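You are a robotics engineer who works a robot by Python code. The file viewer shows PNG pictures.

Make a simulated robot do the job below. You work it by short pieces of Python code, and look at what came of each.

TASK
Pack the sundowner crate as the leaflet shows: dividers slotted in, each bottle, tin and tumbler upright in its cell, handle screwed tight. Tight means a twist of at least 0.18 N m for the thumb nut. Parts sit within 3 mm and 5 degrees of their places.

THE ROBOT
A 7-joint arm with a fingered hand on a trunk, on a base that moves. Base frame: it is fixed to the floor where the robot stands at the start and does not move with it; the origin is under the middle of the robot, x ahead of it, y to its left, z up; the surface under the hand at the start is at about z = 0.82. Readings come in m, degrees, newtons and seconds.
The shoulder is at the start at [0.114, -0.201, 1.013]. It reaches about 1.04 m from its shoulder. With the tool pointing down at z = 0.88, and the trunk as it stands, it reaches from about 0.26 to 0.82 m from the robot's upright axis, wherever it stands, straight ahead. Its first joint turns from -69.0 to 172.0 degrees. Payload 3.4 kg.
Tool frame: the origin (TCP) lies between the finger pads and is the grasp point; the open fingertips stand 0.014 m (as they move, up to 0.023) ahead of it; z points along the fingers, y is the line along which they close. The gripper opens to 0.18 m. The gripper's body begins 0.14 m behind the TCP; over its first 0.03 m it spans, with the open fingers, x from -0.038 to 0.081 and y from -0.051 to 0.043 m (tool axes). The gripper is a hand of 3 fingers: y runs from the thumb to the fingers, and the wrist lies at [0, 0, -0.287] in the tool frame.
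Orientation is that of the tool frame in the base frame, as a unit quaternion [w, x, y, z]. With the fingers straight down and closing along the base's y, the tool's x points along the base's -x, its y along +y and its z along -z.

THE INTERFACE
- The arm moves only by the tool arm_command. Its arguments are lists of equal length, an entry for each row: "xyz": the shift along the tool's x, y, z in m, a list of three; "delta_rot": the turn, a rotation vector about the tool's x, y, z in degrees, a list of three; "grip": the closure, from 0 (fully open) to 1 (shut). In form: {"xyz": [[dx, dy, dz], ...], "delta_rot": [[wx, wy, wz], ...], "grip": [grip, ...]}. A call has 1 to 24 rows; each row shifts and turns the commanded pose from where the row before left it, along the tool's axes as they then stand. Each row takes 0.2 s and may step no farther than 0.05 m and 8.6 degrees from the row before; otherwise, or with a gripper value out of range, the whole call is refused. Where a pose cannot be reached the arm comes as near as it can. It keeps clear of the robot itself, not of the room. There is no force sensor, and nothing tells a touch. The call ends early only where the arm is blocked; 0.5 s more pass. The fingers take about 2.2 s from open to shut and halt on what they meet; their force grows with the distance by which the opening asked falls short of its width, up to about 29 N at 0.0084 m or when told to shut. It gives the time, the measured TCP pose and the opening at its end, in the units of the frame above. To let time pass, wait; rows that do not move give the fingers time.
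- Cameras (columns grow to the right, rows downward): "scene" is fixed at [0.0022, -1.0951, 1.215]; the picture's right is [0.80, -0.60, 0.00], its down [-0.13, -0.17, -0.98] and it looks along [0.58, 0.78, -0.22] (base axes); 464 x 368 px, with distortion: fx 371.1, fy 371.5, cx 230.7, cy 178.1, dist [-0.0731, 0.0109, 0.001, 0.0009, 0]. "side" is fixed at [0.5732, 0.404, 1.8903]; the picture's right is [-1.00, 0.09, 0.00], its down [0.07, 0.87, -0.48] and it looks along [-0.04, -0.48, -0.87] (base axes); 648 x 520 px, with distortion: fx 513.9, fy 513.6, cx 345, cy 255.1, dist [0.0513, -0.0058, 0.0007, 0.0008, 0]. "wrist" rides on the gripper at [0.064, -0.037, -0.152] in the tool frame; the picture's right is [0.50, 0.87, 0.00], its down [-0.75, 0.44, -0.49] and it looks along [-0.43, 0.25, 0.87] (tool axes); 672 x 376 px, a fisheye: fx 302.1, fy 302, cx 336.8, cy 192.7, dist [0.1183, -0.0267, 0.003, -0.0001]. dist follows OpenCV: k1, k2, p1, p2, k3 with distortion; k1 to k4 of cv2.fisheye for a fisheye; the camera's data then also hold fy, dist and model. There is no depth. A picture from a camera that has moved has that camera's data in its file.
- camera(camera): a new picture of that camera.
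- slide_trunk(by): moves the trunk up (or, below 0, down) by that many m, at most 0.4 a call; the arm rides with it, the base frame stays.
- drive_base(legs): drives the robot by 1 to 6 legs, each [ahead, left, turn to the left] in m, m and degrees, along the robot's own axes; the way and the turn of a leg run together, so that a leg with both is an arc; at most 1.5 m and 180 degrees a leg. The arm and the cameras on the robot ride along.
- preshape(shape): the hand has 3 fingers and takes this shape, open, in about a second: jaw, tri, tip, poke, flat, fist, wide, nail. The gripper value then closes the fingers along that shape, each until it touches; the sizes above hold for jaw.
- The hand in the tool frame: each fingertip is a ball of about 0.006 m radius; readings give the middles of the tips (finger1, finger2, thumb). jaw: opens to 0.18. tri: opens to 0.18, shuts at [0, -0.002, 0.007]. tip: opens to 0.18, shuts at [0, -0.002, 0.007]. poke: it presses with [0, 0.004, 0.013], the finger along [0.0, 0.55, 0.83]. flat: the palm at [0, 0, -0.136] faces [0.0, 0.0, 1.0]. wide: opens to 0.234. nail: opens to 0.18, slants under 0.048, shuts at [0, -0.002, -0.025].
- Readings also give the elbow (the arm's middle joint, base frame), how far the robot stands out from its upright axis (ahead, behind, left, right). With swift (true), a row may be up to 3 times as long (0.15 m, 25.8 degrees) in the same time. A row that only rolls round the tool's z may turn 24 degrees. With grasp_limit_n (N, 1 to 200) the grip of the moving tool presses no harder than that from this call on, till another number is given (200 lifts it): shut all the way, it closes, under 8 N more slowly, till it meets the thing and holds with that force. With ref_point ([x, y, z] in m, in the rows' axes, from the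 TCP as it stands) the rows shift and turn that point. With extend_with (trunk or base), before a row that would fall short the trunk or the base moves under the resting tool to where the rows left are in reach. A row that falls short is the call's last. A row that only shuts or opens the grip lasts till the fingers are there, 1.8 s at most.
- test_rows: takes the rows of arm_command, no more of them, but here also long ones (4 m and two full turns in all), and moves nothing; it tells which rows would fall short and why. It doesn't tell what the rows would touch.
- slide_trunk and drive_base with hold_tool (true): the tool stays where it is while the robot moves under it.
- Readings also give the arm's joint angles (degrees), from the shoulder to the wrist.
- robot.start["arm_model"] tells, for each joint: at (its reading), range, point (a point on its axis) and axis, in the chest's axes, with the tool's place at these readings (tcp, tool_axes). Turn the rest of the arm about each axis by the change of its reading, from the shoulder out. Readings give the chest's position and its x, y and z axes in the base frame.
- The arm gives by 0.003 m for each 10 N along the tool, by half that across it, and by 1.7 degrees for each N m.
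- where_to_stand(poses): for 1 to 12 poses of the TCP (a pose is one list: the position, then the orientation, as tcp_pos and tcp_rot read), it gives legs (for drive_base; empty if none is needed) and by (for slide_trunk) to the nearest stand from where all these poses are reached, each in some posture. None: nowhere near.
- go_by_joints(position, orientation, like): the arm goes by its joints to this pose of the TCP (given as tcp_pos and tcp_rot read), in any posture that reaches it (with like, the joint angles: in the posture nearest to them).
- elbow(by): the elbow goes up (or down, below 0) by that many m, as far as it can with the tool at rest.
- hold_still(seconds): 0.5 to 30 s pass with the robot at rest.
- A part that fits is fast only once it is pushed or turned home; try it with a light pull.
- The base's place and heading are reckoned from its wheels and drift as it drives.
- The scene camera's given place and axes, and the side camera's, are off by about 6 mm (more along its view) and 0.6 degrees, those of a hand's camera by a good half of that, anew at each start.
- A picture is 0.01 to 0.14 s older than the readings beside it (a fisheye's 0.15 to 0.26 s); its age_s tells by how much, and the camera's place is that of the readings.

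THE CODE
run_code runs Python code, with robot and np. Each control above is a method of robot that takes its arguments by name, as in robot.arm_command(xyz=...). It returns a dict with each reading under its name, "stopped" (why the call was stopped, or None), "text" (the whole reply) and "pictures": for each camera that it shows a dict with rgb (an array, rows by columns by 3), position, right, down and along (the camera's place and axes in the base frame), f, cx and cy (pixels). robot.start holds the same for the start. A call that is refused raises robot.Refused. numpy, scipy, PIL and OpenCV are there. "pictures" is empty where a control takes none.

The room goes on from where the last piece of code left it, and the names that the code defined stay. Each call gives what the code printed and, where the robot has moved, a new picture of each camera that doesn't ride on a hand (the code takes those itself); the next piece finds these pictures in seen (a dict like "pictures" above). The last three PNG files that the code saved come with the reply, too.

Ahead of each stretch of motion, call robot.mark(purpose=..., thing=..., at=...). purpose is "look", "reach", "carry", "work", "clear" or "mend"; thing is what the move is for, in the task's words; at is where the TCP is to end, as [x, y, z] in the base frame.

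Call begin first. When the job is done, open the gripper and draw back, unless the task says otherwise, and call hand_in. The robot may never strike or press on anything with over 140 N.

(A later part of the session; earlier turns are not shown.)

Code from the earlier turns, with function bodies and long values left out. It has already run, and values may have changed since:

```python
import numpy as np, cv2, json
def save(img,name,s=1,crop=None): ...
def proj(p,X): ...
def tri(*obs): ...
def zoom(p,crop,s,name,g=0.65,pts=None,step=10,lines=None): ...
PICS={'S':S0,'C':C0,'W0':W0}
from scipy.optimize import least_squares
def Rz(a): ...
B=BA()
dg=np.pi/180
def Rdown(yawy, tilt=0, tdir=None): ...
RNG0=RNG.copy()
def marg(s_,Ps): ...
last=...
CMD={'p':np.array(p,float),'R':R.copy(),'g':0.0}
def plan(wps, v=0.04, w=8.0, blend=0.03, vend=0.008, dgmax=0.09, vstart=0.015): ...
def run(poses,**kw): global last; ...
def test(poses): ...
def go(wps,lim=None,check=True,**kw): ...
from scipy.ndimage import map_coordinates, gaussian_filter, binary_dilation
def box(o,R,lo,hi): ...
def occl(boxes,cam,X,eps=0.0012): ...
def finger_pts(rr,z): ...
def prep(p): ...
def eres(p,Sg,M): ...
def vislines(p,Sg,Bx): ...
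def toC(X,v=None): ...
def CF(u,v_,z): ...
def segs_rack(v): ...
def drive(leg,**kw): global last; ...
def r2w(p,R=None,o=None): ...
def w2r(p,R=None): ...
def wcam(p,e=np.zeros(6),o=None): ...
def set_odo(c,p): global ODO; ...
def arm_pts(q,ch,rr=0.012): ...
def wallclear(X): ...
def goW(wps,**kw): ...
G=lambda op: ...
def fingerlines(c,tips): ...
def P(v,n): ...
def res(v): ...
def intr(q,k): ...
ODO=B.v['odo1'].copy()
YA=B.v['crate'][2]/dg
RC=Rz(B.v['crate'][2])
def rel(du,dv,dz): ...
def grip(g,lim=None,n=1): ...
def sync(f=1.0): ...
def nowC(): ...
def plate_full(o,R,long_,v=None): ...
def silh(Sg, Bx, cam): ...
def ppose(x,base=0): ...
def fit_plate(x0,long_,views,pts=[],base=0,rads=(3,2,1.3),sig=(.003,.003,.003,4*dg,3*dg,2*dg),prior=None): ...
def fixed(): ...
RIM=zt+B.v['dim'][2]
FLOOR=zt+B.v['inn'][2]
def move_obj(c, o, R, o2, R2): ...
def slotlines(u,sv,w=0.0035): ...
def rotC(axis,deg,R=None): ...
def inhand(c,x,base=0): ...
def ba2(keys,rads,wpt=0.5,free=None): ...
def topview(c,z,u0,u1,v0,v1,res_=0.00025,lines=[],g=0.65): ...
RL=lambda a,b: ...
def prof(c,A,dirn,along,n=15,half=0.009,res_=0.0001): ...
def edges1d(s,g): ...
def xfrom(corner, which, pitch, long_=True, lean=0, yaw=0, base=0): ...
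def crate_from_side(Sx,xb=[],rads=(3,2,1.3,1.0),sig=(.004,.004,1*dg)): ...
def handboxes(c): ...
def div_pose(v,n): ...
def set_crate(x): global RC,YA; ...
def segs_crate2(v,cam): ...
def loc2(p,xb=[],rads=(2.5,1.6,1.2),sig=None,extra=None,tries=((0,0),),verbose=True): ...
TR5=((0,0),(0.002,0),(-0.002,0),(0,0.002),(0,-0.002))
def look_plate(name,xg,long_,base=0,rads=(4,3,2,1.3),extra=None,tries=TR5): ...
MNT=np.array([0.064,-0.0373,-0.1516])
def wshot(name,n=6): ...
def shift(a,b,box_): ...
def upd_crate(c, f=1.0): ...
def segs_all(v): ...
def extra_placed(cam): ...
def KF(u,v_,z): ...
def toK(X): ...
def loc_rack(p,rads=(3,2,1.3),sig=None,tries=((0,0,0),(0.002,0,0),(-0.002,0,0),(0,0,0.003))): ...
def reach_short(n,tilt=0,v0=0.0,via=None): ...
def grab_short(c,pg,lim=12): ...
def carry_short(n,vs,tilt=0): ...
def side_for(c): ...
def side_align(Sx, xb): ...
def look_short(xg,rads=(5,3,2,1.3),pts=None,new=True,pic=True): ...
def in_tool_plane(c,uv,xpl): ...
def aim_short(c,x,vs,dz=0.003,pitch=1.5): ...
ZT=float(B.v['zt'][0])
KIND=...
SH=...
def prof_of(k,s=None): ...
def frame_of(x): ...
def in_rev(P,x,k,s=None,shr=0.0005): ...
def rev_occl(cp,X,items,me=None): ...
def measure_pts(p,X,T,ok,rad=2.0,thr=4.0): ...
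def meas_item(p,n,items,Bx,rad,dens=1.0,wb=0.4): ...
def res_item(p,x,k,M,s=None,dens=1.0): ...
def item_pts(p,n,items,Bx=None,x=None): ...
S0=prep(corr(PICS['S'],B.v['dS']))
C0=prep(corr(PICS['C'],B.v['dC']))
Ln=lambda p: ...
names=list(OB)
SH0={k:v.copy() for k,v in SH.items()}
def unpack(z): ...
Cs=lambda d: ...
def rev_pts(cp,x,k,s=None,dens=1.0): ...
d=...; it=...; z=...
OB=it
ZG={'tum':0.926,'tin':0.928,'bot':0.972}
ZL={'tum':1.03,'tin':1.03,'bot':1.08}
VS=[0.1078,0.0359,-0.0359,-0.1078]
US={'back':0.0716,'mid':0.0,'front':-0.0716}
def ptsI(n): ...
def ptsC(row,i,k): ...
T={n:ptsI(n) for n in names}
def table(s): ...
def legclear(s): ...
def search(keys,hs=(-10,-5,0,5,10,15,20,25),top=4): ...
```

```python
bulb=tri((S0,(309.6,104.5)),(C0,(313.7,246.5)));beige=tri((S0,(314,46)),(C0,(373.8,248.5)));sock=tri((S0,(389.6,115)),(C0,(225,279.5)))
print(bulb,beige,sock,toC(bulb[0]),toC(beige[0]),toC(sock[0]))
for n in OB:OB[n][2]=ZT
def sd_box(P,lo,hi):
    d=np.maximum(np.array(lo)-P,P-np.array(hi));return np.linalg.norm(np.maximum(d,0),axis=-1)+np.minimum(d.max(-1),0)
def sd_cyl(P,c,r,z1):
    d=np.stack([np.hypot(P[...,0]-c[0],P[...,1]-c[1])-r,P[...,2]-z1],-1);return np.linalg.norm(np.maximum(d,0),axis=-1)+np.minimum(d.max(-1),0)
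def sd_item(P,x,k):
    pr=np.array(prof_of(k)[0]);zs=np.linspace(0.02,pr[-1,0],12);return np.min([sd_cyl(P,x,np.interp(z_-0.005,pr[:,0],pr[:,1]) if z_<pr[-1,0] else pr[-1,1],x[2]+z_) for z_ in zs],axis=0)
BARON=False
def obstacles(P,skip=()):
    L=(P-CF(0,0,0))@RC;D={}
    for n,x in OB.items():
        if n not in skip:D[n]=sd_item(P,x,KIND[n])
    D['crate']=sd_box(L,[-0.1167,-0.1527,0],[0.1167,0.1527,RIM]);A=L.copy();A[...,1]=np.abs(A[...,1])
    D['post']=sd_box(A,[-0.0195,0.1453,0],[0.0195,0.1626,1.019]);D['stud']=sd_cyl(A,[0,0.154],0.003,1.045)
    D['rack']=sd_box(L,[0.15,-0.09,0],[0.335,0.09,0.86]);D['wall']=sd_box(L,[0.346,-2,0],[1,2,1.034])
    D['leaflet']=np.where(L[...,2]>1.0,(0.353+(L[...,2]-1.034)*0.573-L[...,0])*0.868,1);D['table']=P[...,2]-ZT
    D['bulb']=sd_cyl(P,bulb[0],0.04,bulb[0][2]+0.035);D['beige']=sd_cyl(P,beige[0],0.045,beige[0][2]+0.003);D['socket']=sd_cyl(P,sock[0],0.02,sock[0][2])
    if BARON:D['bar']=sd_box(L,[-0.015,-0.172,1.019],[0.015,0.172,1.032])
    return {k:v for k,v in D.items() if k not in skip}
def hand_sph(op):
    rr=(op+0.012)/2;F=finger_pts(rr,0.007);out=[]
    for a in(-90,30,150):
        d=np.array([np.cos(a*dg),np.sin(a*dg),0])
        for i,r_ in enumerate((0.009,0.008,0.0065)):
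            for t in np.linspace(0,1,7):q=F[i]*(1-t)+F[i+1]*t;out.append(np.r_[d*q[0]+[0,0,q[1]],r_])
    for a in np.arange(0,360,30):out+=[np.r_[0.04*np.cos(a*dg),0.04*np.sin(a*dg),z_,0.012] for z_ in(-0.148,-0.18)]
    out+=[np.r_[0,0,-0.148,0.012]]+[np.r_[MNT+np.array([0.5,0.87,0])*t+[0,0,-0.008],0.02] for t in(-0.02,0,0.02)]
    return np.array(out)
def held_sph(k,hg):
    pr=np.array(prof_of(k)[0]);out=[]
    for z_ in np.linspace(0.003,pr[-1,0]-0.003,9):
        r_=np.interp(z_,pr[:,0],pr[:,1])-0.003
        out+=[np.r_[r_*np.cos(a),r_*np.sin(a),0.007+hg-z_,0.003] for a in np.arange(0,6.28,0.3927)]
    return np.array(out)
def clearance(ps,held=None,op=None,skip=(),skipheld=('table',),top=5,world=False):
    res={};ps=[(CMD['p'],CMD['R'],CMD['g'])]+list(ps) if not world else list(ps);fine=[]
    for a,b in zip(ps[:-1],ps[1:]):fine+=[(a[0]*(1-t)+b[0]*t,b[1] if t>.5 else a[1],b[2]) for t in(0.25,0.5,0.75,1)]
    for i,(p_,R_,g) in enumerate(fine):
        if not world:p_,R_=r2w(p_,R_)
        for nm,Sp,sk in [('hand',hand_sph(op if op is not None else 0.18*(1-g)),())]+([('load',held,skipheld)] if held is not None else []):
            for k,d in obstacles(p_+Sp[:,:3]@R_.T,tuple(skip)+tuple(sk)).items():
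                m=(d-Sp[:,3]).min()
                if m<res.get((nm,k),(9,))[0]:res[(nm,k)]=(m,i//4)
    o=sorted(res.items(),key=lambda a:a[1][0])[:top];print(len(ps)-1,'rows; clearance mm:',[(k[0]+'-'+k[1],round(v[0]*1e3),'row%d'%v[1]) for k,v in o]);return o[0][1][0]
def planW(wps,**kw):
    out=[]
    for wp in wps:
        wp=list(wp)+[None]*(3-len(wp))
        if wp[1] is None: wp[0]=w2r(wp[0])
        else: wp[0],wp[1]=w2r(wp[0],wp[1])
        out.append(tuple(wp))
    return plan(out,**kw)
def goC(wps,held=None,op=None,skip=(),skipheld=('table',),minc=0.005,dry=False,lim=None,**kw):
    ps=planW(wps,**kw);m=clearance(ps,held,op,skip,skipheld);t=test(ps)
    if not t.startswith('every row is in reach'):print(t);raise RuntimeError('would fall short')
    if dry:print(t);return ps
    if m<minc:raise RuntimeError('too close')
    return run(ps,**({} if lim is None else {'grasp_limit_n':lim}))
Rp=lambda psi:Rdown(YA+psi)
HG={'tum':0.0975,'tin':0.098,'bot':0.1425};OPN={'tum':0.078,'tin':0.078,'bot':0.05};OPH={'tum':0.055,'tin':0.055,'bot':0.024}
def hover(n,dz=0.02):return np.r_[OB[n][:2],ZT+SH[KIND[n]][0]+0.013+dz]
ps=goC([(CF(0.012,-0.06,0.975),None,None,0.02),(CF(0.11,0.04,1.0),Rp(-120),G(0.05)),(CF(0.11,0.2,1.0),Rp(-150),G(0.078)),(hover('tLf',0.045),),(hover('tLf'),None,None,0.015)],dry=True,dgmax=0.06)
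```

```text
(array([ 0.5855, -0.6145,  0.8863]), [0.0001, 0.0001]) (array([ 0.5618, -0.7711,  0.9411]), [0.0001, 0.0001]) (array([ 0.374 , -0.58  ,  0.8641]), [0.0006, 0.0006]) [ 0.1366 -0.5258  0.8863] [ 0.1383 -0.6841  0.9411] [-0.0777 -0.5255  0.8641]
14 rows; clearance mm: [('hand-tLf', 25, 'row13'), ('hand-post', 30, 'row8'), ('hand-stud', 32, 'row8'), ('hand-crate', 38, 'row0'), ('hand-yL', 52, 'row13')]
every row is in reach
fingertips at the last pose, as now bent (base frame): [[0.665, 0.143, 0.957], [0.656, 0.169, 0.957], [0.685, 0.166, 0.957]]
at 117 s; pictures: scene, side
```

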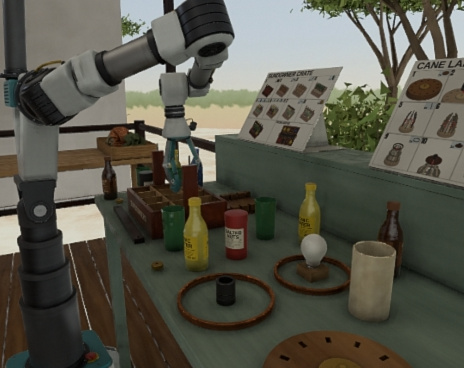

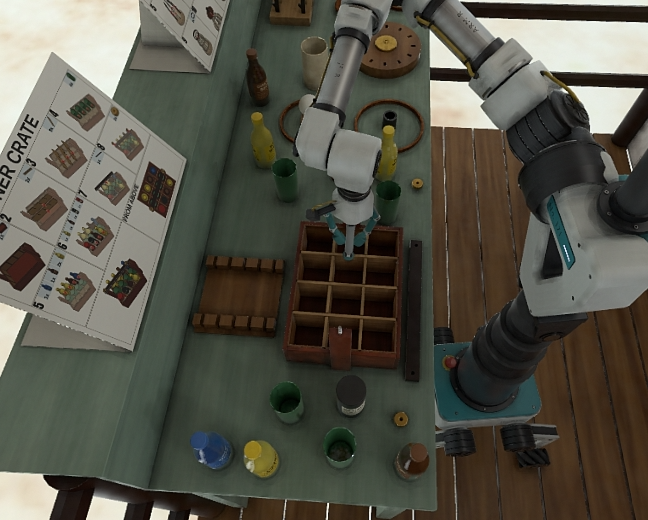

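```python
def boxes_all(): return segs_all(B.v)[1]
def fit_item(cams,n,x0,free=(0,1),rads=(6,3,1.6),sig=(.005,.005,.002,.03,.03),hp=0.0,Bx=None,verbose=True,wb=0.4):
    # priors act on the axis point at height hp
    x=np.array(x0,float);fr=list(free);sig=np.array(sig);k=KIND[n];Bx=boxes_all() if Bx is None else Bx
    def mk(y):z_=x.copy();z_[fr]=y;return z_
    def axp(z_):o,R=frame_of(z_);return np.r_[o+R[:,2]*hp,z_[3:]]
    a0=axp(np.array(x0,float))
    for rad in rads:
        it=dict(OB);it[n]=x;Ms=[meas_item(p,n,it,Bx,rad*(1 if p['model']=='fisheye' else 0.5)+(0 if p['model']=='fisheye' else 0.4),dens=2 if p['model']=='fisheye' else 1,wb=wb) for p in cams]
        F=lambda y:np.r_[np.concatenate([res_item(p,mk(y),k,M,dens=2 if p['model']=='fisheye' else 1) for p,M in zip(cams,Ms)])/0.6,((axp(mk(y))-a0)/sig)[fr]*2]
        x=mk(least_squares(F,x[fr],x_scale=0.002,loss='soft_l1').x)
    if verbose:print(n,[(len(M),res_item(p,x,k,M,dens=2 if p['model']=='fisheye' else 1).std().round(2) if len(M) else 0) for p,M in zip(cams,Ms)],'base',toC(x[:3]).round(4),'axis',(RC.T@frame_of(x)[1][:,2]/dg)[:2].round(2))
    return x
def look_item(n,pic=True):
    c=prep(wcam(wshot('W14')));x=fit_item([c],n,OB[n],free=(0,1,2),sig=(.004,.004,.001,1,1),hp=0.1)
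    print('shift from side estimate mm',(RC.T@(x[:3]-OB[n][:3])*1e3).round(1),'tcp rel mm',(RC.T@(c['tcp']-x[:3])*1e3).round(1))
    if pic:zoom(c,(130,20,540,376),2.5,'a.png',step=0,lines=item_pts(c,n,OB,None,x))
    return c,x
robot.mark(purpose='reach',thing='tumbler',at=[float(a) for a in np.r_[OB['tLf'][:2],0.927]])
run(ps)
c,x=look_item('tLf')
```

```text
t 120.4 tcp [0.6688, 0.1592, 0.9641] err mm [ 0.8 -1.2  0.2] deg [ 0.22  0.12 -0.04] open 0.0773 q [116.5, 0.6, -119.8, 74.0, -57.7, 70.9, 40.7] stopped None
tLf [(129, np.float64(0.67))] base [0.0921 0.2524 0.8176] axis [0. 0.]
shift from side estimate mm [-1.2 -0.7 -4.8] tcp rel mm [  1.7  -1.  147.3]
at 120 s; pictures: scene, side, a.png
```

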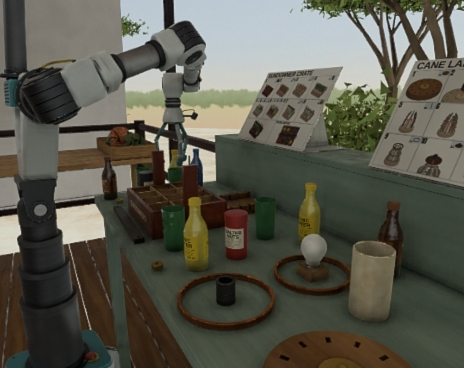

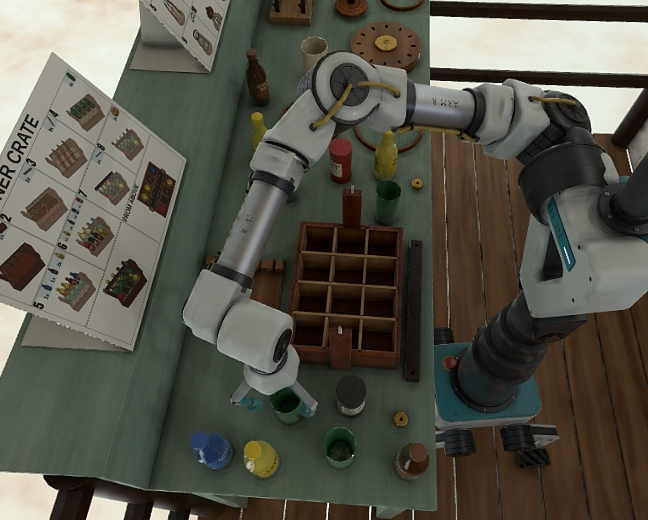

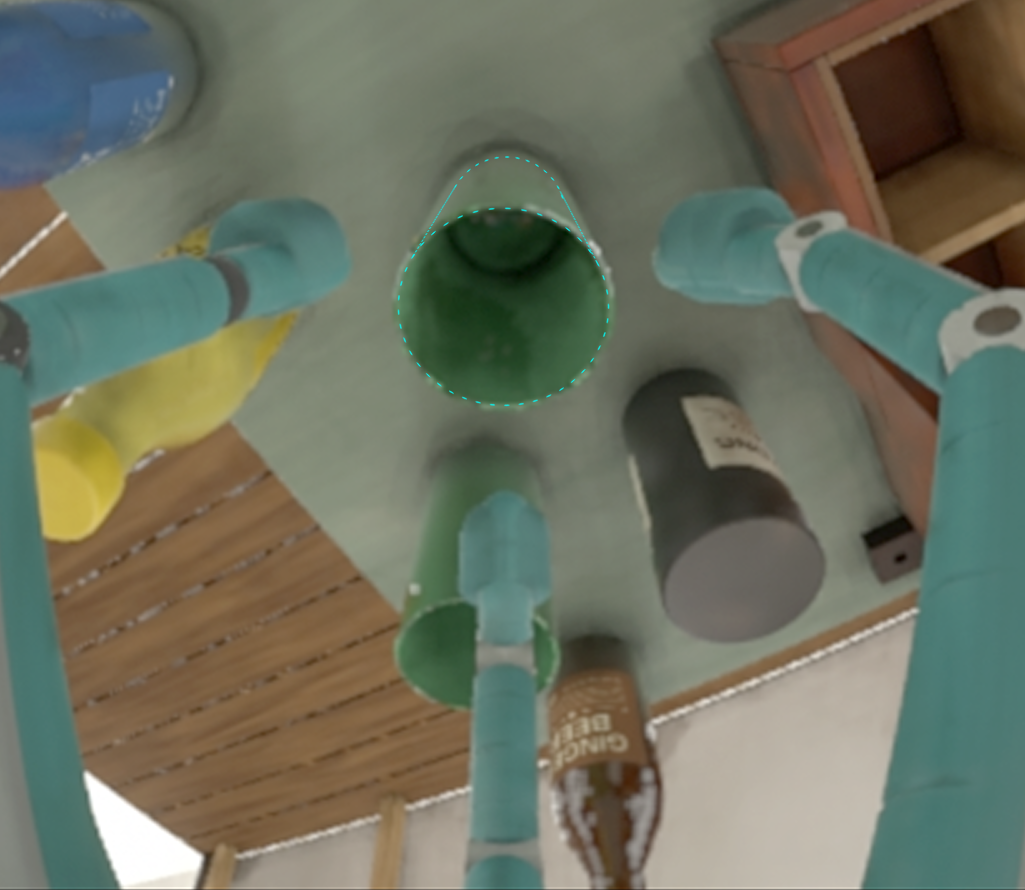

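```python
Wn=PICS['W14'];c=loc2(Wn,[],tries=TR5,extra=extra_placed);print(toC(c['tcp']))
L=sum([item_pts(c,n,OB) for n in ['tLf','tLn','black','yL','brL','blue']],[]);Sc,Bc=segs_all(B.v)
zoom(c,(60,0,600,376),2.8,'a.png',step=0,lines=L+vislines(c,Sc,Bc))
zoom(c,(270,65,395,195),8,'b.png',step=0,g=0.8)
```

```text
loc n 428 score 260 rms 0.41 e(crate) mm [2.8 0.6 0.7] deg [ 0.06  0.03 -0.09]
[0.0966 0.252  0.9655]
at 120 s; pictures: a.png, b.png
```

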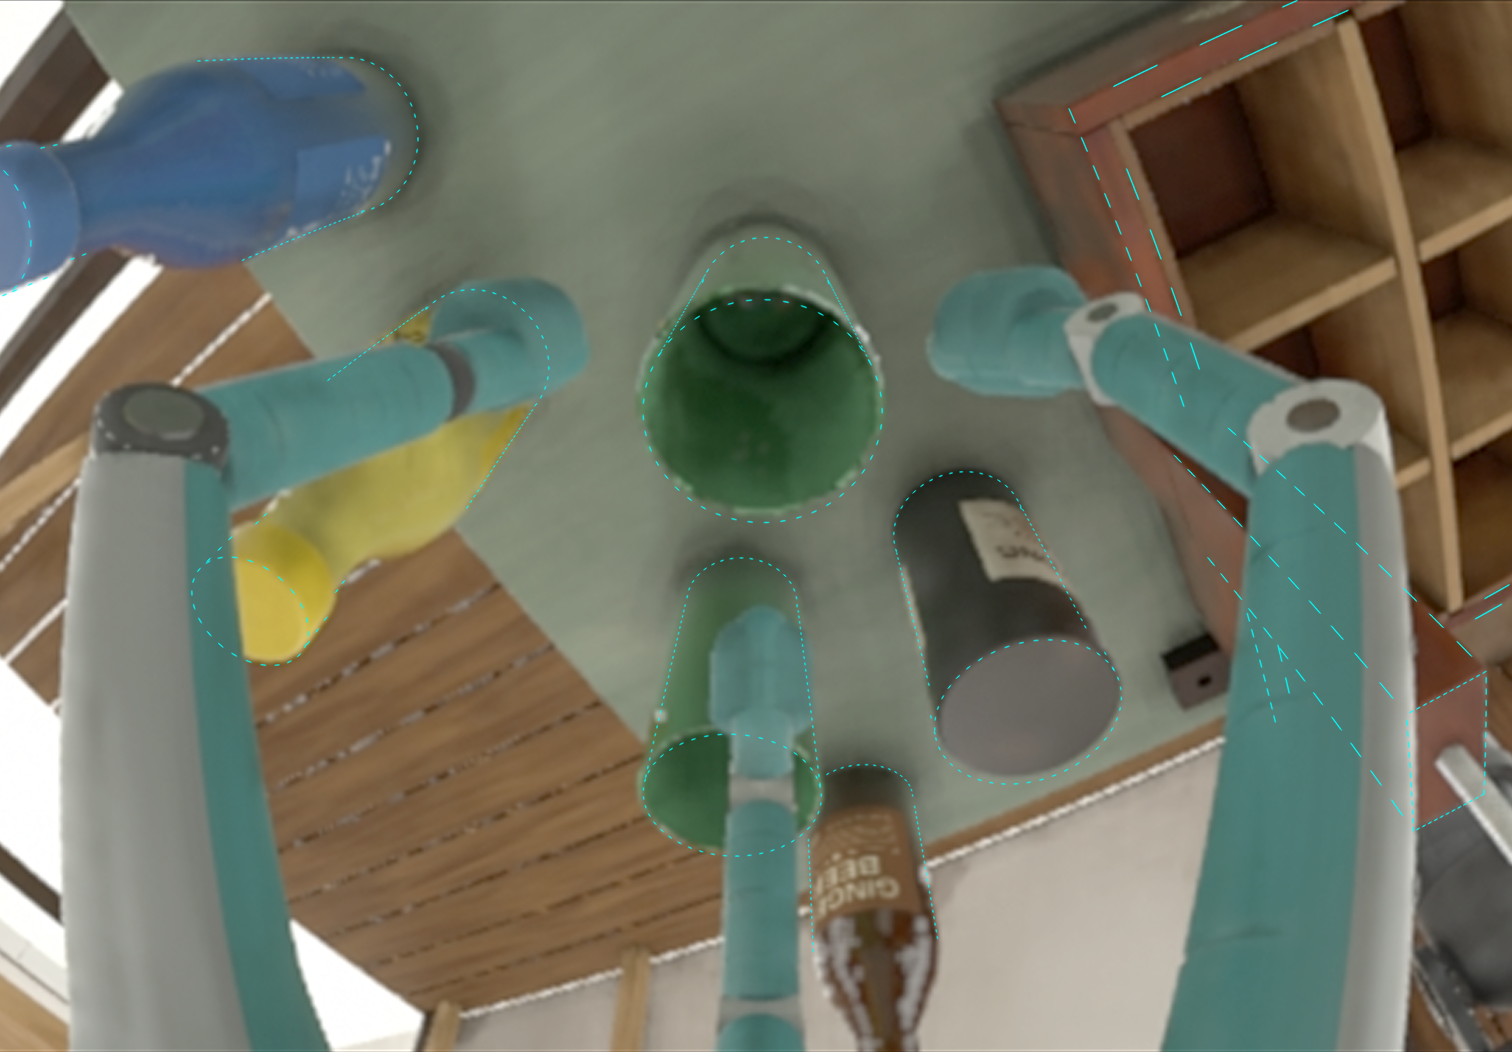

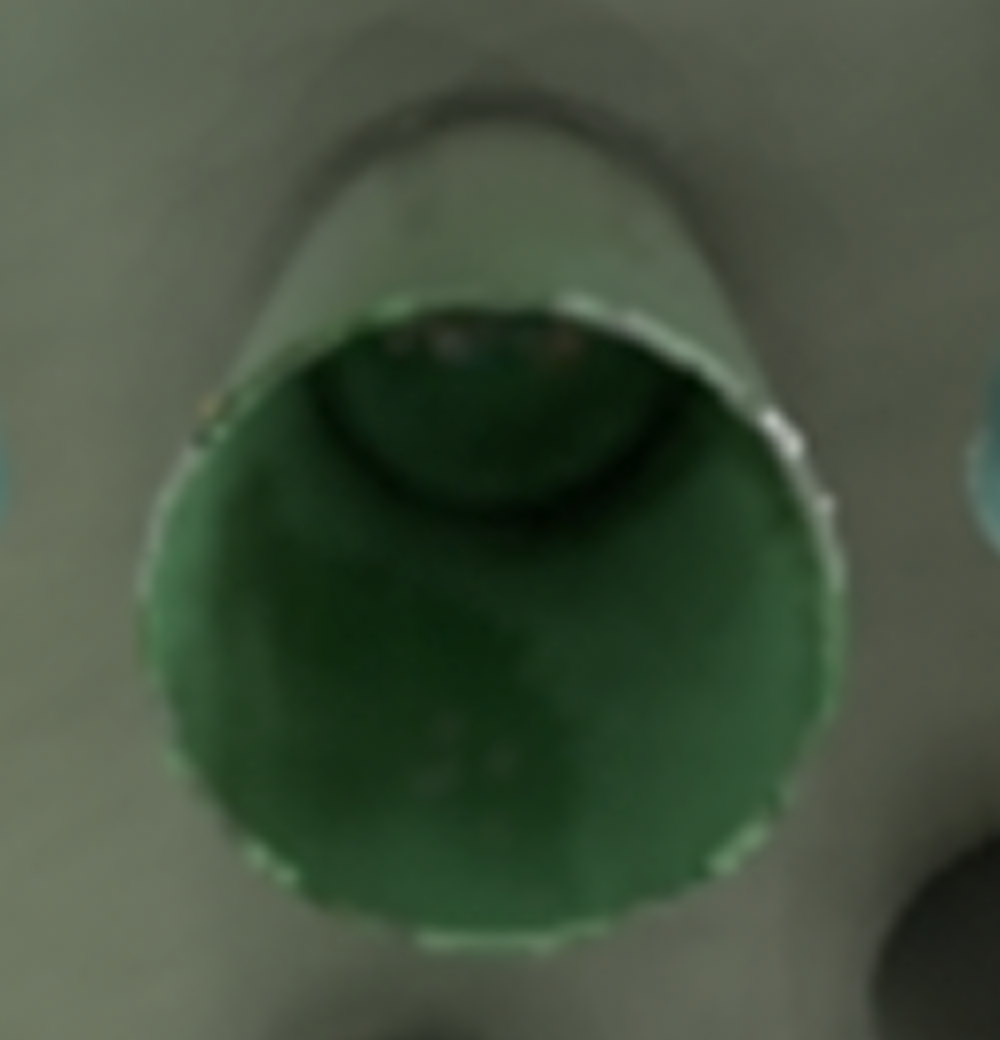

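```python
SH['tum']=np.array([0.1052,0.0245,0.0292,0.0283]);SH0['tum']=SH['tum'].copy()
_prof=prof_of
def prof_of(k,s=None):
    s=SH[k] if s is None else s
    if k=='tum': return [(0,s[1]),(s[0],s[2])],[(s[0],s[3],'rim'),(0,s[1],'base')],[(0,0.08,0.97)]
    return _prof(k,s)
def joint_fit(nm,cams,fitk,rads=(3,2,1.4)):
    z=np.r_[np.concatenate([OB[n][:2] for n in nm]),np.concatenate([SH[k] for k in fitk])];z0=z.copy()
    SGK={'tum':[.005,.003,.003,.003],'tin':[.005,.003,.003,.0005],'bot':[.005,.003,.001,.001,.003,.003,.001]};sg=np.r_[[.006]*(2*len(nm)),np.concatenate([SGK[k] for k in fitk])]
    def up(z):
        it=dict(OB);it.update({n:np.r_[z[2*i:2*i+2],OB[n][2:]] for i,n in enumerate(nm)});j=2*len(nm);sh=dict(SH)
        for k in fitk:sh[k]=z[j:j+len(SH[k])];j+=len(SH[k])
        return it,sh
    Bx=boxes_all()
    for rad in rads:
        it,sh=up(z);Ms=[(p,n,meas_item(p,n,it,Bx,rad if p['model']=='fisheye' else rad*0.5+0.4,wb=0.5)) for p in cams for n in nm]
        def f(z):
            it,sh=up(z);return np.r_[np.concatenate([res_item(p,it[n],KIND[n],M,sh[KIND[n]]) for p,n,M in Ms])/0.5,(z-z0)/sg]
        z=least_squares(f,z,x_scale=0.001,loss='soft_l1').x;it,sh=up(z);SH.update({k:sh[k].copy() for k in fitk})
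    print({k:SH[k] for k in fitk},f(z).std())
    for n in nm:print(n,toC(it[n][:3]).round(4),'moved mm',(RC.T@(it[n][:3]-OB[n][:3])*1e3).round(1));OB[n]=it[n]
joint_fit(['tLf','tLn','black','yL','brL','blue'],[c,S0],['tum','tin','bot'])
L=sum([item_pts(c,n,OB) for n in ['tLf','tLn','black','yL','brL','blue']],[])
zoom(c,(20,0,560,376),2.8,'a.png',step=0,lines=L)
a=zoom(S0,(180,360,440,500),5,'b.png',step=0,lines=Ln(S0))
print((RC.T@(c['tcp']-OB['tLf'][:3])*1e3).round(1))
```

```text
{'tum': array([0.1058, 0.0263, 0.0274, 0.0277]), 'tin': array([0.1095, 0.0265, 0.0274, 0.012 ]), 'bot': array([0.1622, 0.0268, 0.092 , 0.135 , 0.0119, 0.0135, 0.015 ])} 1.0054530381034859
tLf [0.0952 0.2525 0.8224] moved mm [ 1.9 -0.6  0. ]
tLn [-0.0113  0.3269  0.8224] moved mm [-0.2  1.   0. ]
black [-0.0243  0.2307  0.8224] moved mm [ 0.4 -1.4  0. ]
yL [0.1302 0.354  0.8224] moved mm [ 0.3 -0.1  0. ]
brL [-0.1439  0.3374  0.8224] moved mm [-0.3 -0.   0. ]
blue [0.2219 0.3449 0.8224] moved mm [ 0.3 -0.1  0. ]
[  1.4  -0.5 143.1]
at 120 s; pictures: a.png, b.png
```

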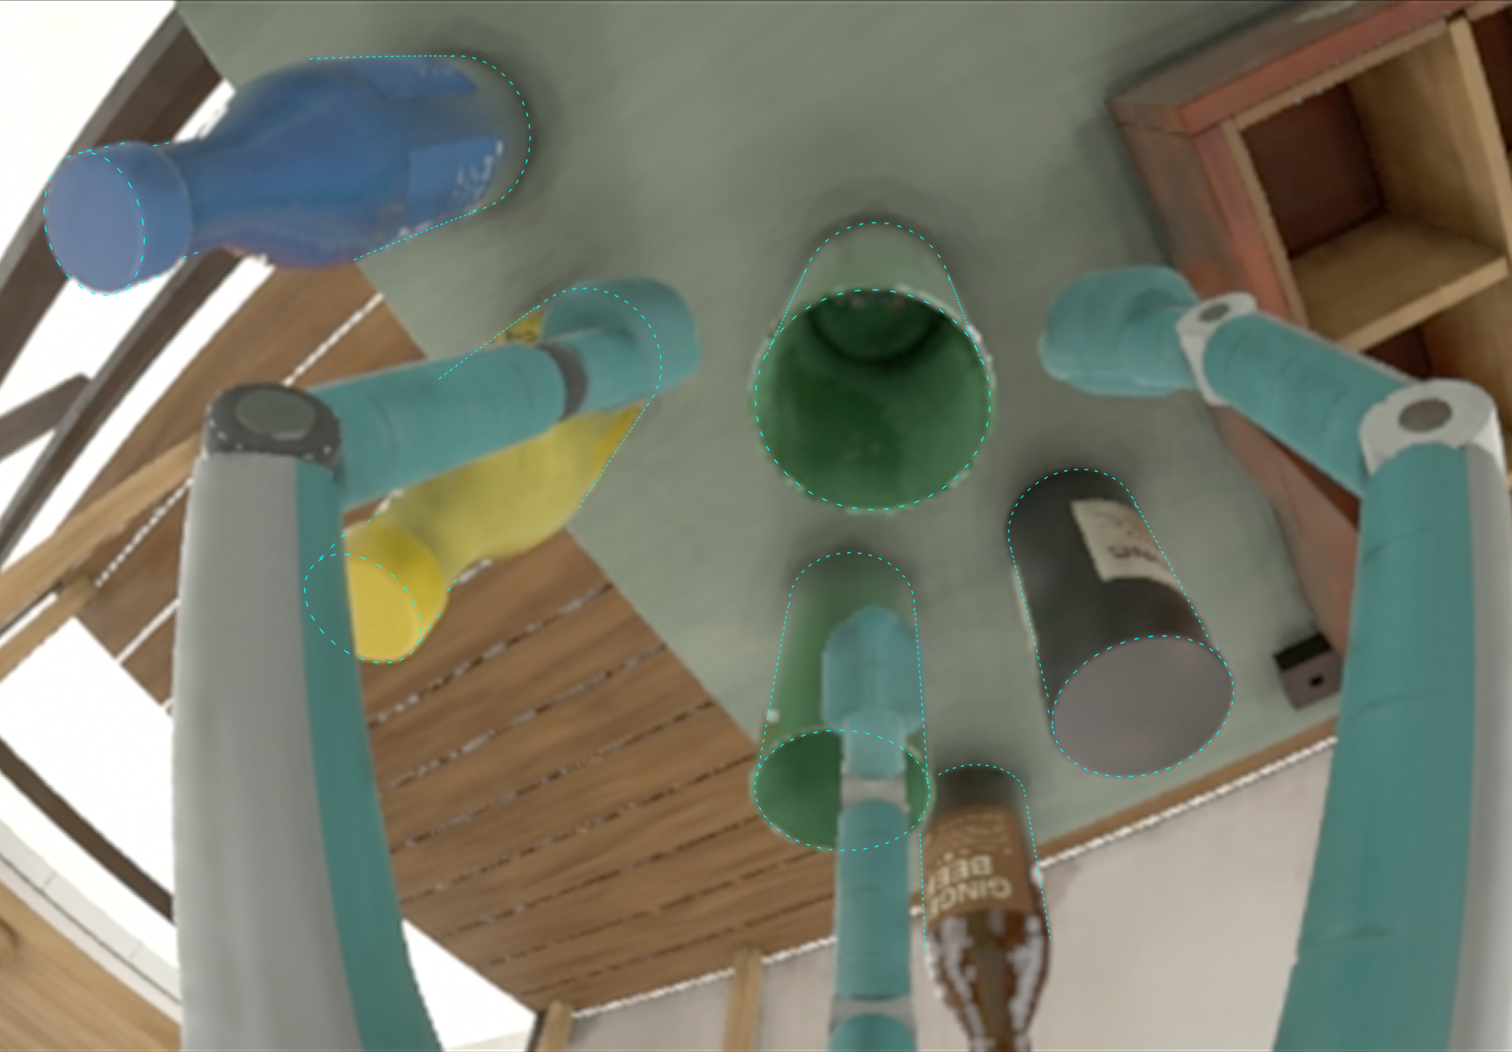

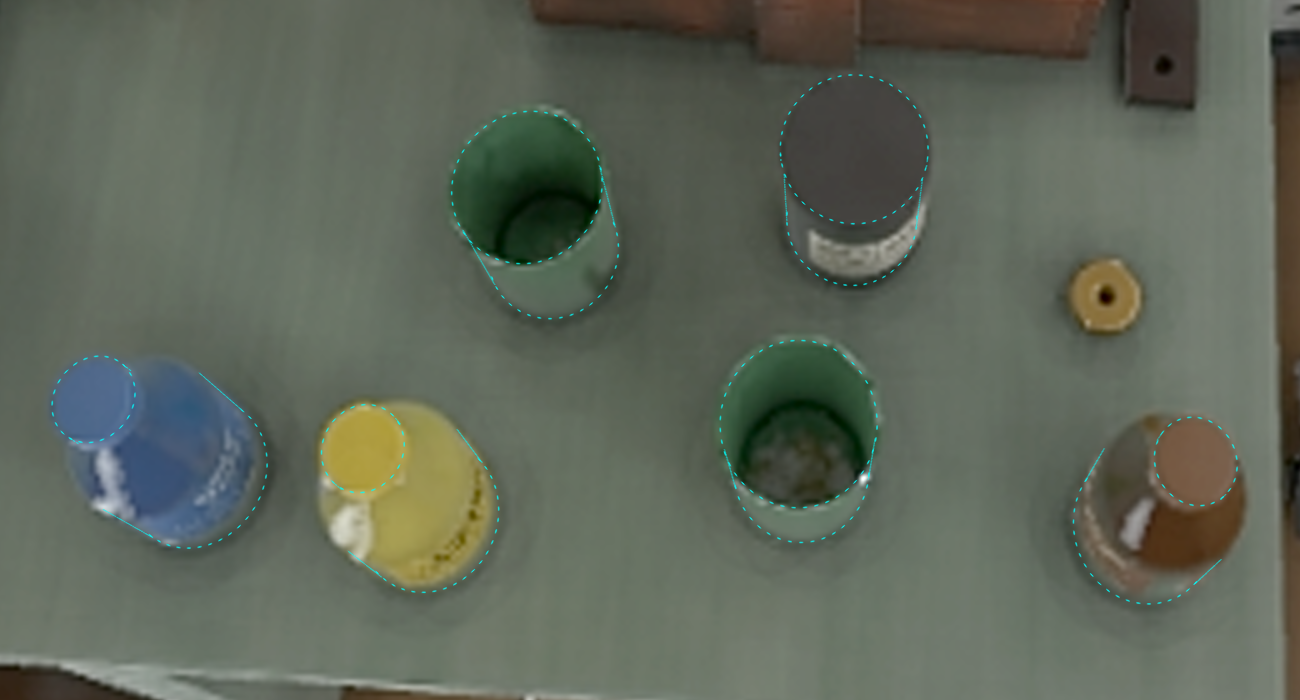

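```python
SH['tum']=np.array([0.1058,0.0258,0.0285,0.0277]);HG['tum']=0.094;HG['tin']=0.0985;OPH['tum']=0.056
LIM={'tum':10,'tin':14,'bot':16}
def grab(n,c,x):
    k=KIND[n];d=x[:3]+[0,0,HG[k]+0.007]-c['tcp'];dv=Rz(-ODO[2])@d;print('step mm',(RC.T@d*1e3).round(1))
    assert np.hypot(*d[:2])<0.012 and -0.06<d[2]<-0.02
    go([(CMD['p']+dv*[1,1,0.4],),(CMD['p']+dv,)],v=0.014,vstart=0.008,vend=0.005,check=False,blend=0.008)
    grip(1.0,lim=LIM[k]);tp=np.array(last['fingertips']);print(tp,'radii',np.hypot(tp[:,0],tp[:,1]).round(4))
grab('tLf',c,OB['tLf'])
c=prep(wcam(wshot('W15')));x0=np.r_[c['tcp']+c['R'][:,2]*(0.007+HG['tum']),0,0]
x=fit_item([c],'tLf',x0,free=(0,1,2,3,4),rads=(4,2.5,1.5),sig=(.002,.002,.002,.03,.03),hp=HG['tum'])
print('tcp rel',(RC.T@(c['tcp']-x[:3])*1e3).round(1))
zoom(c,(130,20,540,376),2.5,'a.png',step=0,lines=item_pts(c,'tLf',OB,None,x))
```

```text
step mm [ -1.4   0.5 -42.1]
t 121.8 tcp [0.6681, 0.1597, 0.9211] err mm [ 1.4 -1.4 -0.7] deg [ 0.22  0.12 -0.04] open 0.0773 q [113.5, -0.6, -122.6, 74.3, -59.0, 66.6, 41.5] stopped None
t 123.3 tcp [0.6679, 0.1602, 0.9216] err mm [ 1.2 -0.9 -0.2] deg [ 0.22  0.12 -0.04] open 0.0522 q [113.5, -0.5, -122.6, 74.2, -59.0, 66.7, 41.4] stopped None
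[[ 0.0286  0.0166  0.0067]
 [-0.0271  0.0164  0.0073]
 [-0.0003 -0.0312  0.007 ]] radii [0.0331 0.0317 0.0312]
tLf [(141, np.float64(0.43))] base [0.0941 0.2517 0.8235] axis [-0.54  0.03]
tcp rel [-1.1  0.8 97.5]
at 123 s; pictures: scene, side, a.png
```

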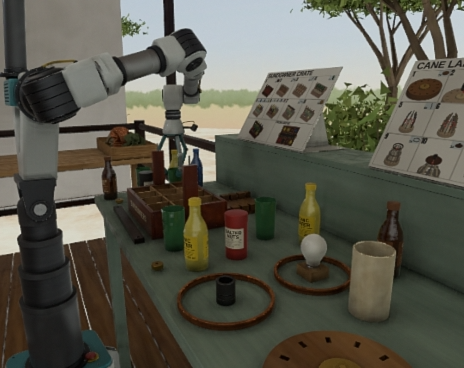

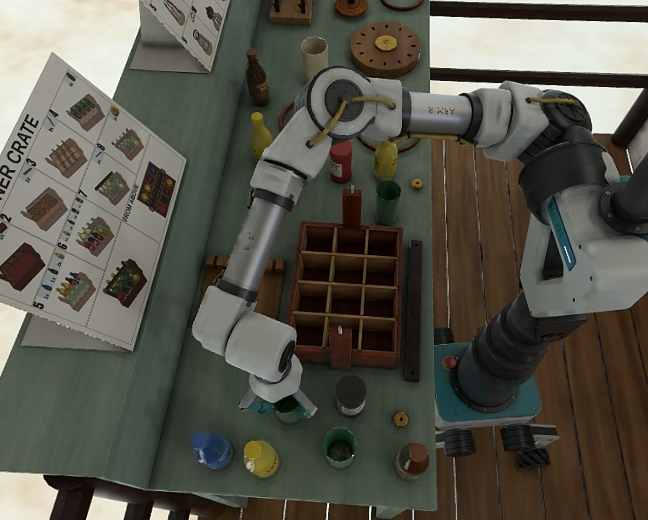

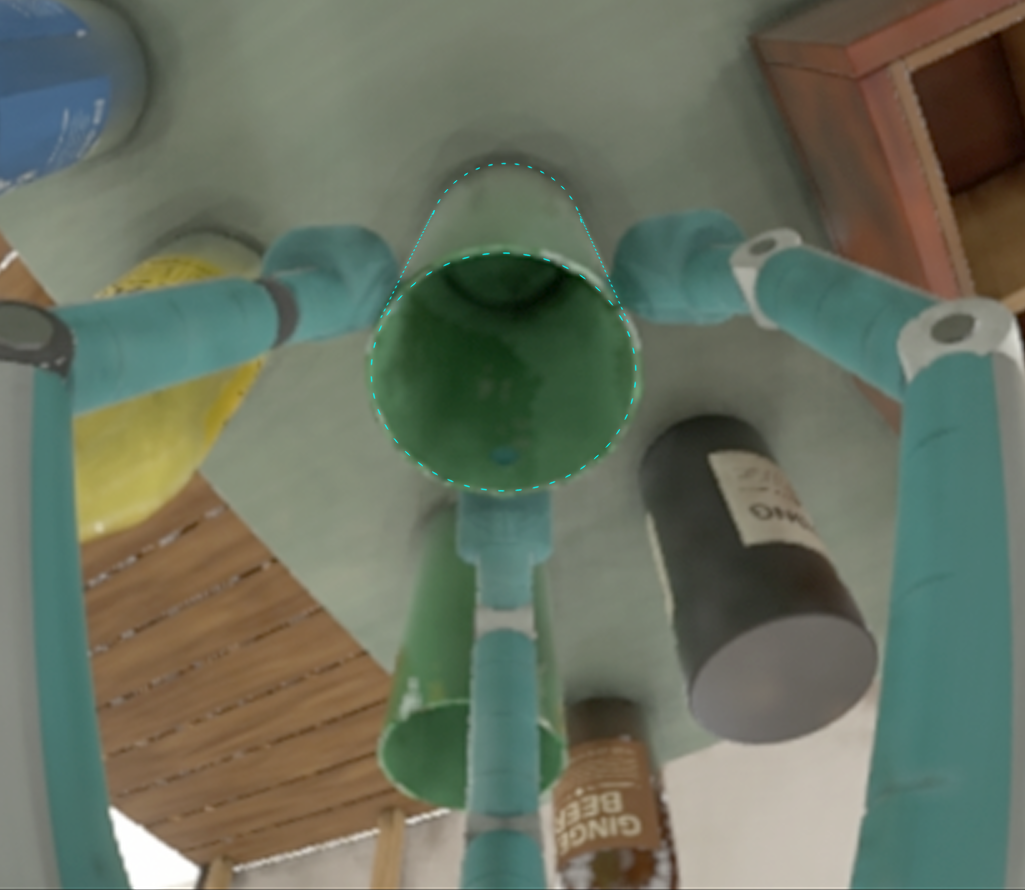

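```python
def look_held(n,Hh=None,pic=True,side=True,rads=(4,2.5,1.5),sig=(.002,.002,.002,.03,.03)):
    k=KIND[n];Wn=wshot('W16');c0=wcam(Wn);o=c0['tcp']+c0['R']@INH[0];Rr=c0['R']@INH[1];pr=np.array(prof_of(k)[0]);r_=pr[:,1].max()+0.003
    xb=[box(o,Rr,[-r_,-r_,-0.003],[r_,r_,pr[-1,0]+0.003])]+[box(OB[m][:3],RC,[-0.03,-0.03,0],[0.03,0.03,SH[KIND[m]][0]]) for m in OB if m!=n]
    c=loc2(Wn,xb,tries=TR5,extra=extra_placed);a=(c['R']@INH[1])[:,2];x0=np.r_[c['tcp']+c['R']@INH[0],-a[1],a[0]]
    x=fit_item([c],n,x0,free=(0,1,2,3,4),rads=rads,sig=sig,hp=HG[k]);print('tcp',toC(c['tcp']).round(4),'in hand',(c['R'].T@(x[:3]-c['tcp'])*1e3).round(1),'was',(INH[0]*1e3).round(1))
    Sx=None
    if side:
        Sx=side_for(c);Sx=dict(Sx)
    if pic:
        Sc,Bc=segs_all(B.v);a=zoom(c,(180,0,490,310),3,'a.png',step=0,lines=item_pts(c,n,OB,Bc,x)+vislines(c,Sc,Bc+xb))
        if side:
            u_,v_=proj(Sx,x[:3]+[0,0,0.06])[0];cr=(int(u_)-55,int(v_)-50,int(u_)+55,int(v_)+43);b=zoom(Sx,cr,5,'a.png',step=0,lines=item_pts(Sx,n,OB,Bc,x));b2=zoom(Sx,cr,5,'a.png',step=0);save(np.hstack([a,np.vstack([b,b2])]),'a.png')
    return c,x
def set_inh(c,x):
    global INH
    o,R=frame_of(x);INH=(c['R'].T@(o-c['tcp']),c['R'].T@R)
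x[2]=ZT;set_inh(c,x);print(INH[0])
tgt=CF(0,VS[0],FLOOR);robot.mark(purpose='carry',thing='tumbler',at=[float(a) for a in tgt+[0,0,0.099]])
k_=toC(r2w(CMD['p']))
goC([(CF(k_[0],k_[1],0.945),None,None,0.012),(CF(k_[0],k_[1]-0.02,1.022),None,None,0.03),(CF(0.085,0.105,1.025),),(CF(0.0,0.104,1.022),None,None,0.025),(CF(-0.001,0.107,1.008),None,None,0.008)],held=held_sph('tum',0.092),op=0.053,skip=('tLf',),vstart=0.006,vend=0.005,blend=0.03)
c,x=look_held('tLf')
```

```text
[ 0.0019 -0.0006  0.0986]
14 rows; clearance mm: [('load-post', 10, 'row13'), ('load-crate', 10, 'row13'), ('hand-stud', 15, 'row9'), ('load-stud', 16, 'row13'), ('hand-post', 16, 'row13')]
t 126.9 tcp [0.5519, 0.0298, 1.0076] err mm [ 0.6 -1.6 -0.4] deg [-0.12  0.22 -0.1 ] open 0.052 q [129.1, 21.2, -120.3, 108.6, -60.9, 67.4, 51.6] stopped None
loc n 838 score 482 rms 0.45 e(crate) mm [ 2.   0.4 -0.5] deg [ 0.08 -0.09  0.05]
tLf [(143, np.float64(0.41))] base [0.0025 0.1035 0.913 ] axis [-0.04  0.85]
tcp [0.0012 0.1062 1.0072] in hand [ 3.1 -0.  94.2] was [ 1.9 -0.6 98.6]
at 127 s; pictures: scene, side, a.png
```

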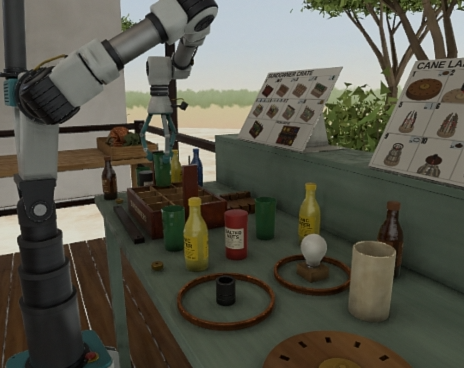

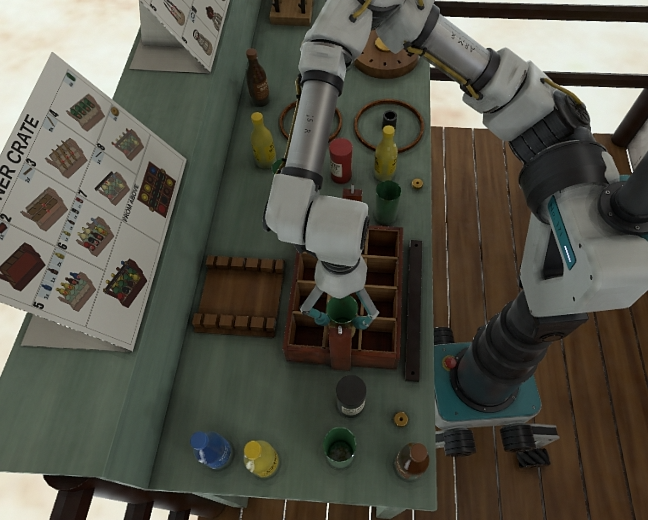

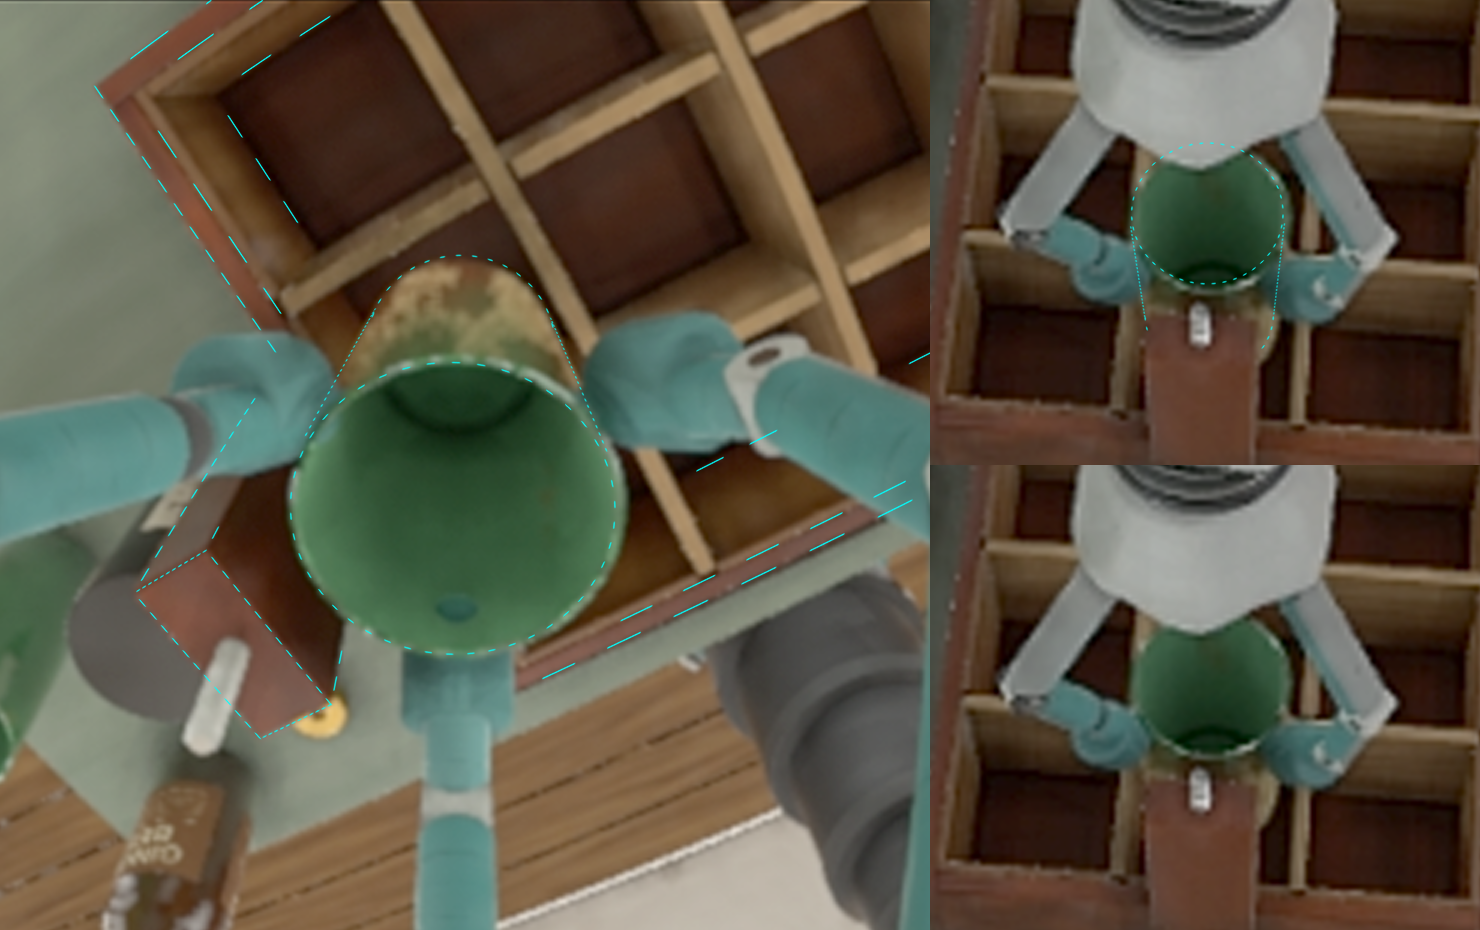

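```python
SH['tum']=np.array([0.1058,0.0255,0.029,0.0284,0.006,0.0225]);SH0['tum']=SH['tum'].copy()
def prof_of(k,s=None):
    s=SH[k] if s is None else s
    if k=='tum': return [(0,s[1]),(s[0],s[2])],[(s[0],s[3],'rim'),(0,s[1],'base'),(s[4],s[5],'ring')],[(0,0.08,0.97)]
    return _prof(k,s)
def measure_pts(p,X,T,ok,rad=2.0,thr=4.0,mode='edge'):
    H,Wd=p['rgb'].shape[:2];ss=np.arange(-rad-2.5,rad+2.51,0.25);uv=proj(p,X);d=proj(p,X+T*1e-4)-uv;d/=np.linalg.norm(d,axis=1)[:,None]+1e-12;nn=np.c_[-d[:,1],d[:,0]]
    ok=ok&(uv[:,0]>5)&(uv[:,0]<Wd-6)&(uv[:,1]>5)&(uv[:,1]<H-6)&((X-p['position'])@p['along']>0);iu=np.clip(uv.round().astype(int),0,[Wd-1,H-1]);ok&=~p['mask'][iu[:,1],iu[:,0]]
    I=np.where(ok)[0];out=[]
    if len(I)==0:return np.zeros((0,6))
    uv,nn,d=uv[I],nn[I],d[I];prof=0
    for al in(-1,0,1):
        Q=uv[:,None]+nn[:,None]*ss[None,:,None]+d[:,None]*al*0.8;prof=prof+np.stack([map_coordinates(p['lab'][...,c],[Q[...,1],Q[...,0]],order=1) for c in range(3)],-1)/3
    sc=np.zeros(prof.shape[:2])
    if mode=='edge':
        m=prof.mean(-1,keepdims=True);prof=(prof-m)*2+m*0.8;sc[:,2:-2]=np.linalg.norm(prof[:,4:]-prof[:,:-4],axis=-1)
    else:
        g=prof[...,1]*(1 if mode=='light' else -1);w_=6 if mode=='light' else 9;sc[:,w_:-w_]=(g[:,w_:-w_]-np.maximum(g[:,:-2*w_],g[:,2*w_:]))*2;thr=thr*0.75
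    sc=gaussian_filter(sc,(0,1.2));pk=(sc>=np.roll(sc,1,1))&(sc>=np.roll(sc,-1,1))&(np.abs(ss)<=rad)[None]
    k=(sc*pk*np.exp(-0.5*(ss/(rad*0.6))**2)).argmax(1)
    for j in range(len(I)):
        kk=k[j]
        if not pk[j,kk] or sc[j,kk]<thr:continue
        y0,y1,y2=sc[j,kk-1:kk+2];s=ss[kk]+0.25*0.5*(y0-y2)/(y0-2*y1+y2-1e-9);out.append([I[j],*(uv[j]+nn[j]*s),*nn[j],min(1,y1/12)])
    return np.array(out).reshape(-1,6)
def vis_item(p,n,items,Bx,dens=1.0):
    x=items[n];X,T,tag,ok=rev_pts(p['position'],x,KIND[n],dens=dens);oc=rev_occl(p['position'],X,items,n)
    if KIND[n]=='tum':
        o,R=frame_of(x);m=tag=='ring';L=(X[m]-o)@R;Cl=(p['position']-o)@R;Q=L+(Cl-L)*((SH['tum'][0]-L[:,2])/(Cl[2]-L[:,2]))[:,None]
        oc[m]=(np.hypot(Q[:,0],Q[:,1])>0.0245)|rev_occl(p['position'],X[m],{k:v for k,v in items.items() if k!=n});oc[tag=='rim']=rev_occl(p['position'],X[tag=='rim']+[0,0,0.001],items,n)
    ok&=~oc
    if Bx:
        m=tag=='ring';ok&=~occl(Bx,p['position'],np.where(m[:,None],X+(p['position']-X)*(0.09/(p['position'][2]-X[:,2]))[:,None],X))
    return X,T,tag,ok
def meas_item(p,n,items,Bx,rad,dens=1.0,wb=0.4):
    X,T,tag,ok=vis_item(p,n,items,Bx,dens)
    M=np.concatenate([measure_pts(p,X,T,ok&(tag!='rim')&(tag!='ring'),rad),measure_pts(p,X,T,ok&(tag=='rim'),rad,mode='light'),measure_pts(p,X,T,ok&(tag=='ring'),rad,mode='dark')])
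    M[tag[M[:,0].astype(int)]=='base',5]*=wb;return M
def item_pts(p,n,items,Bx=None,x=None):
    it=dict(items)
    if x is not None:it[n]=x
    X,T,tag,ok=vis_item(p,n,it,Bx);return [[a-t*0.0006,a+t*0.0006] for a,t in zip(X[ok],T[ok])]
# calibrate the tumbler model on the two pictures taken while it stood on the table, and the side picture
cA=loc2(PICS['W14'],[],tries=TR5,extra=extra_placed);cB=loc2(PICS['W15'],[],tries=TR5,extra=extra_placed);print(toC(cA['tcp']),toC(cB['tcp']))
z=np.r_[OB['tLf'][:2],OB['tLf'][:2],OB['tLn'][:2],SH['tum']];z0=z.copy();Bx=boxes_all()
obs=[(cA,'tLf',0),(S0,'tLf',0),(cB,'tLf',2),(cA,'tLn',4),(cB,'tLn',4),(S0,'tLn',4)]
for rad in(3.5,2.5,1.6,1.3):
    Ms=[meas_item(p,n,{**OB,n:np.r_[z[j:j+2],ZT,0,0]},Bx,rad if p['model']=='fisheye' else rad*0.5+0.4,dens=2) for p,n,j in obs]
    f=lambda z:np.r_[np.concatenate([res_item(p,np.r_[z[j:j+2],ZT,0,0],'tum',M,z[6:],2) for (p,n,j),M in zip(obs,Ms)])/0.5,(z-z0)/0.003]
    z=least_squares(f,z,x_scale=0.001,loss='soft_l1').x;SH['tum']=z[6:].copy()
print(SH['tum'],[toC(np.r_[z[j:j+2],ZT]) for j in(0,2,4)],f(z).std(),[len(M) for M in Ms])
OB['tLn'][:2]=z[4:6];xB=np.r_[z[2:4],ZT,0,0];set_inh(cB,xB);print(INH[0],(INH[1][:,2]/dg))
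a=zoom(cB,(255,90,405,240),6,'a.png',step=0,lines=item_pts(cB,'tLf',OB,None,xB))
c,x=look_held('tLf',sig=(.002,.002,.0005,.03,.03),pic=False)
b=zoom(c,(255,80,405,230),6,'a.png',step=0,lines=item_pts(c,'tLf',OB,None,x));save(np.hstack([a,b]),'a.png')
```

```text
loc n 428 score 260 rms 0.41 e(crate) mm [2.8 0.6 0.7] deg [ 0.06  0.03 -0.09]
loc n 418 score 279 rms 0.36 e(crate) mm [ 2.1  0.8 -0.2] deg [ 0.21 -0.19  0.09]
[0.0966 0.252  0.9655] [0.0951 0.2533 0.9208]
[0.1053 0.0259 0.0295 0.0289 0.0065 0.0215] [array([0.0951, 0.2528, 0.8224]), array([0.0954, 0.253 , 0.8224]), array([-0.0118,  0.3264,  0.8224])] 0.8502124725919885 [225, 207, 159, 91, 89, 225]
[0.0011 0.0004 0.0984] [ -0.4428  -0.254  -57.2935]
loc n 815 score 470 rms 0.45 e(crate) mm [ 1.9  0.4 -0.5] deg [ 0.08 -0.11  0.05]
tLf [(158, np.float64(0.46))] base [0.0015 0.1046 0.909 ] axis [-0.52  0.44]
tcp [0.0012 0.1062 1.0072] in hand [ 1.7  0.3 98.2] was [ 1.1  0.4 98.4]
at 127 s; pictures: a.png
```

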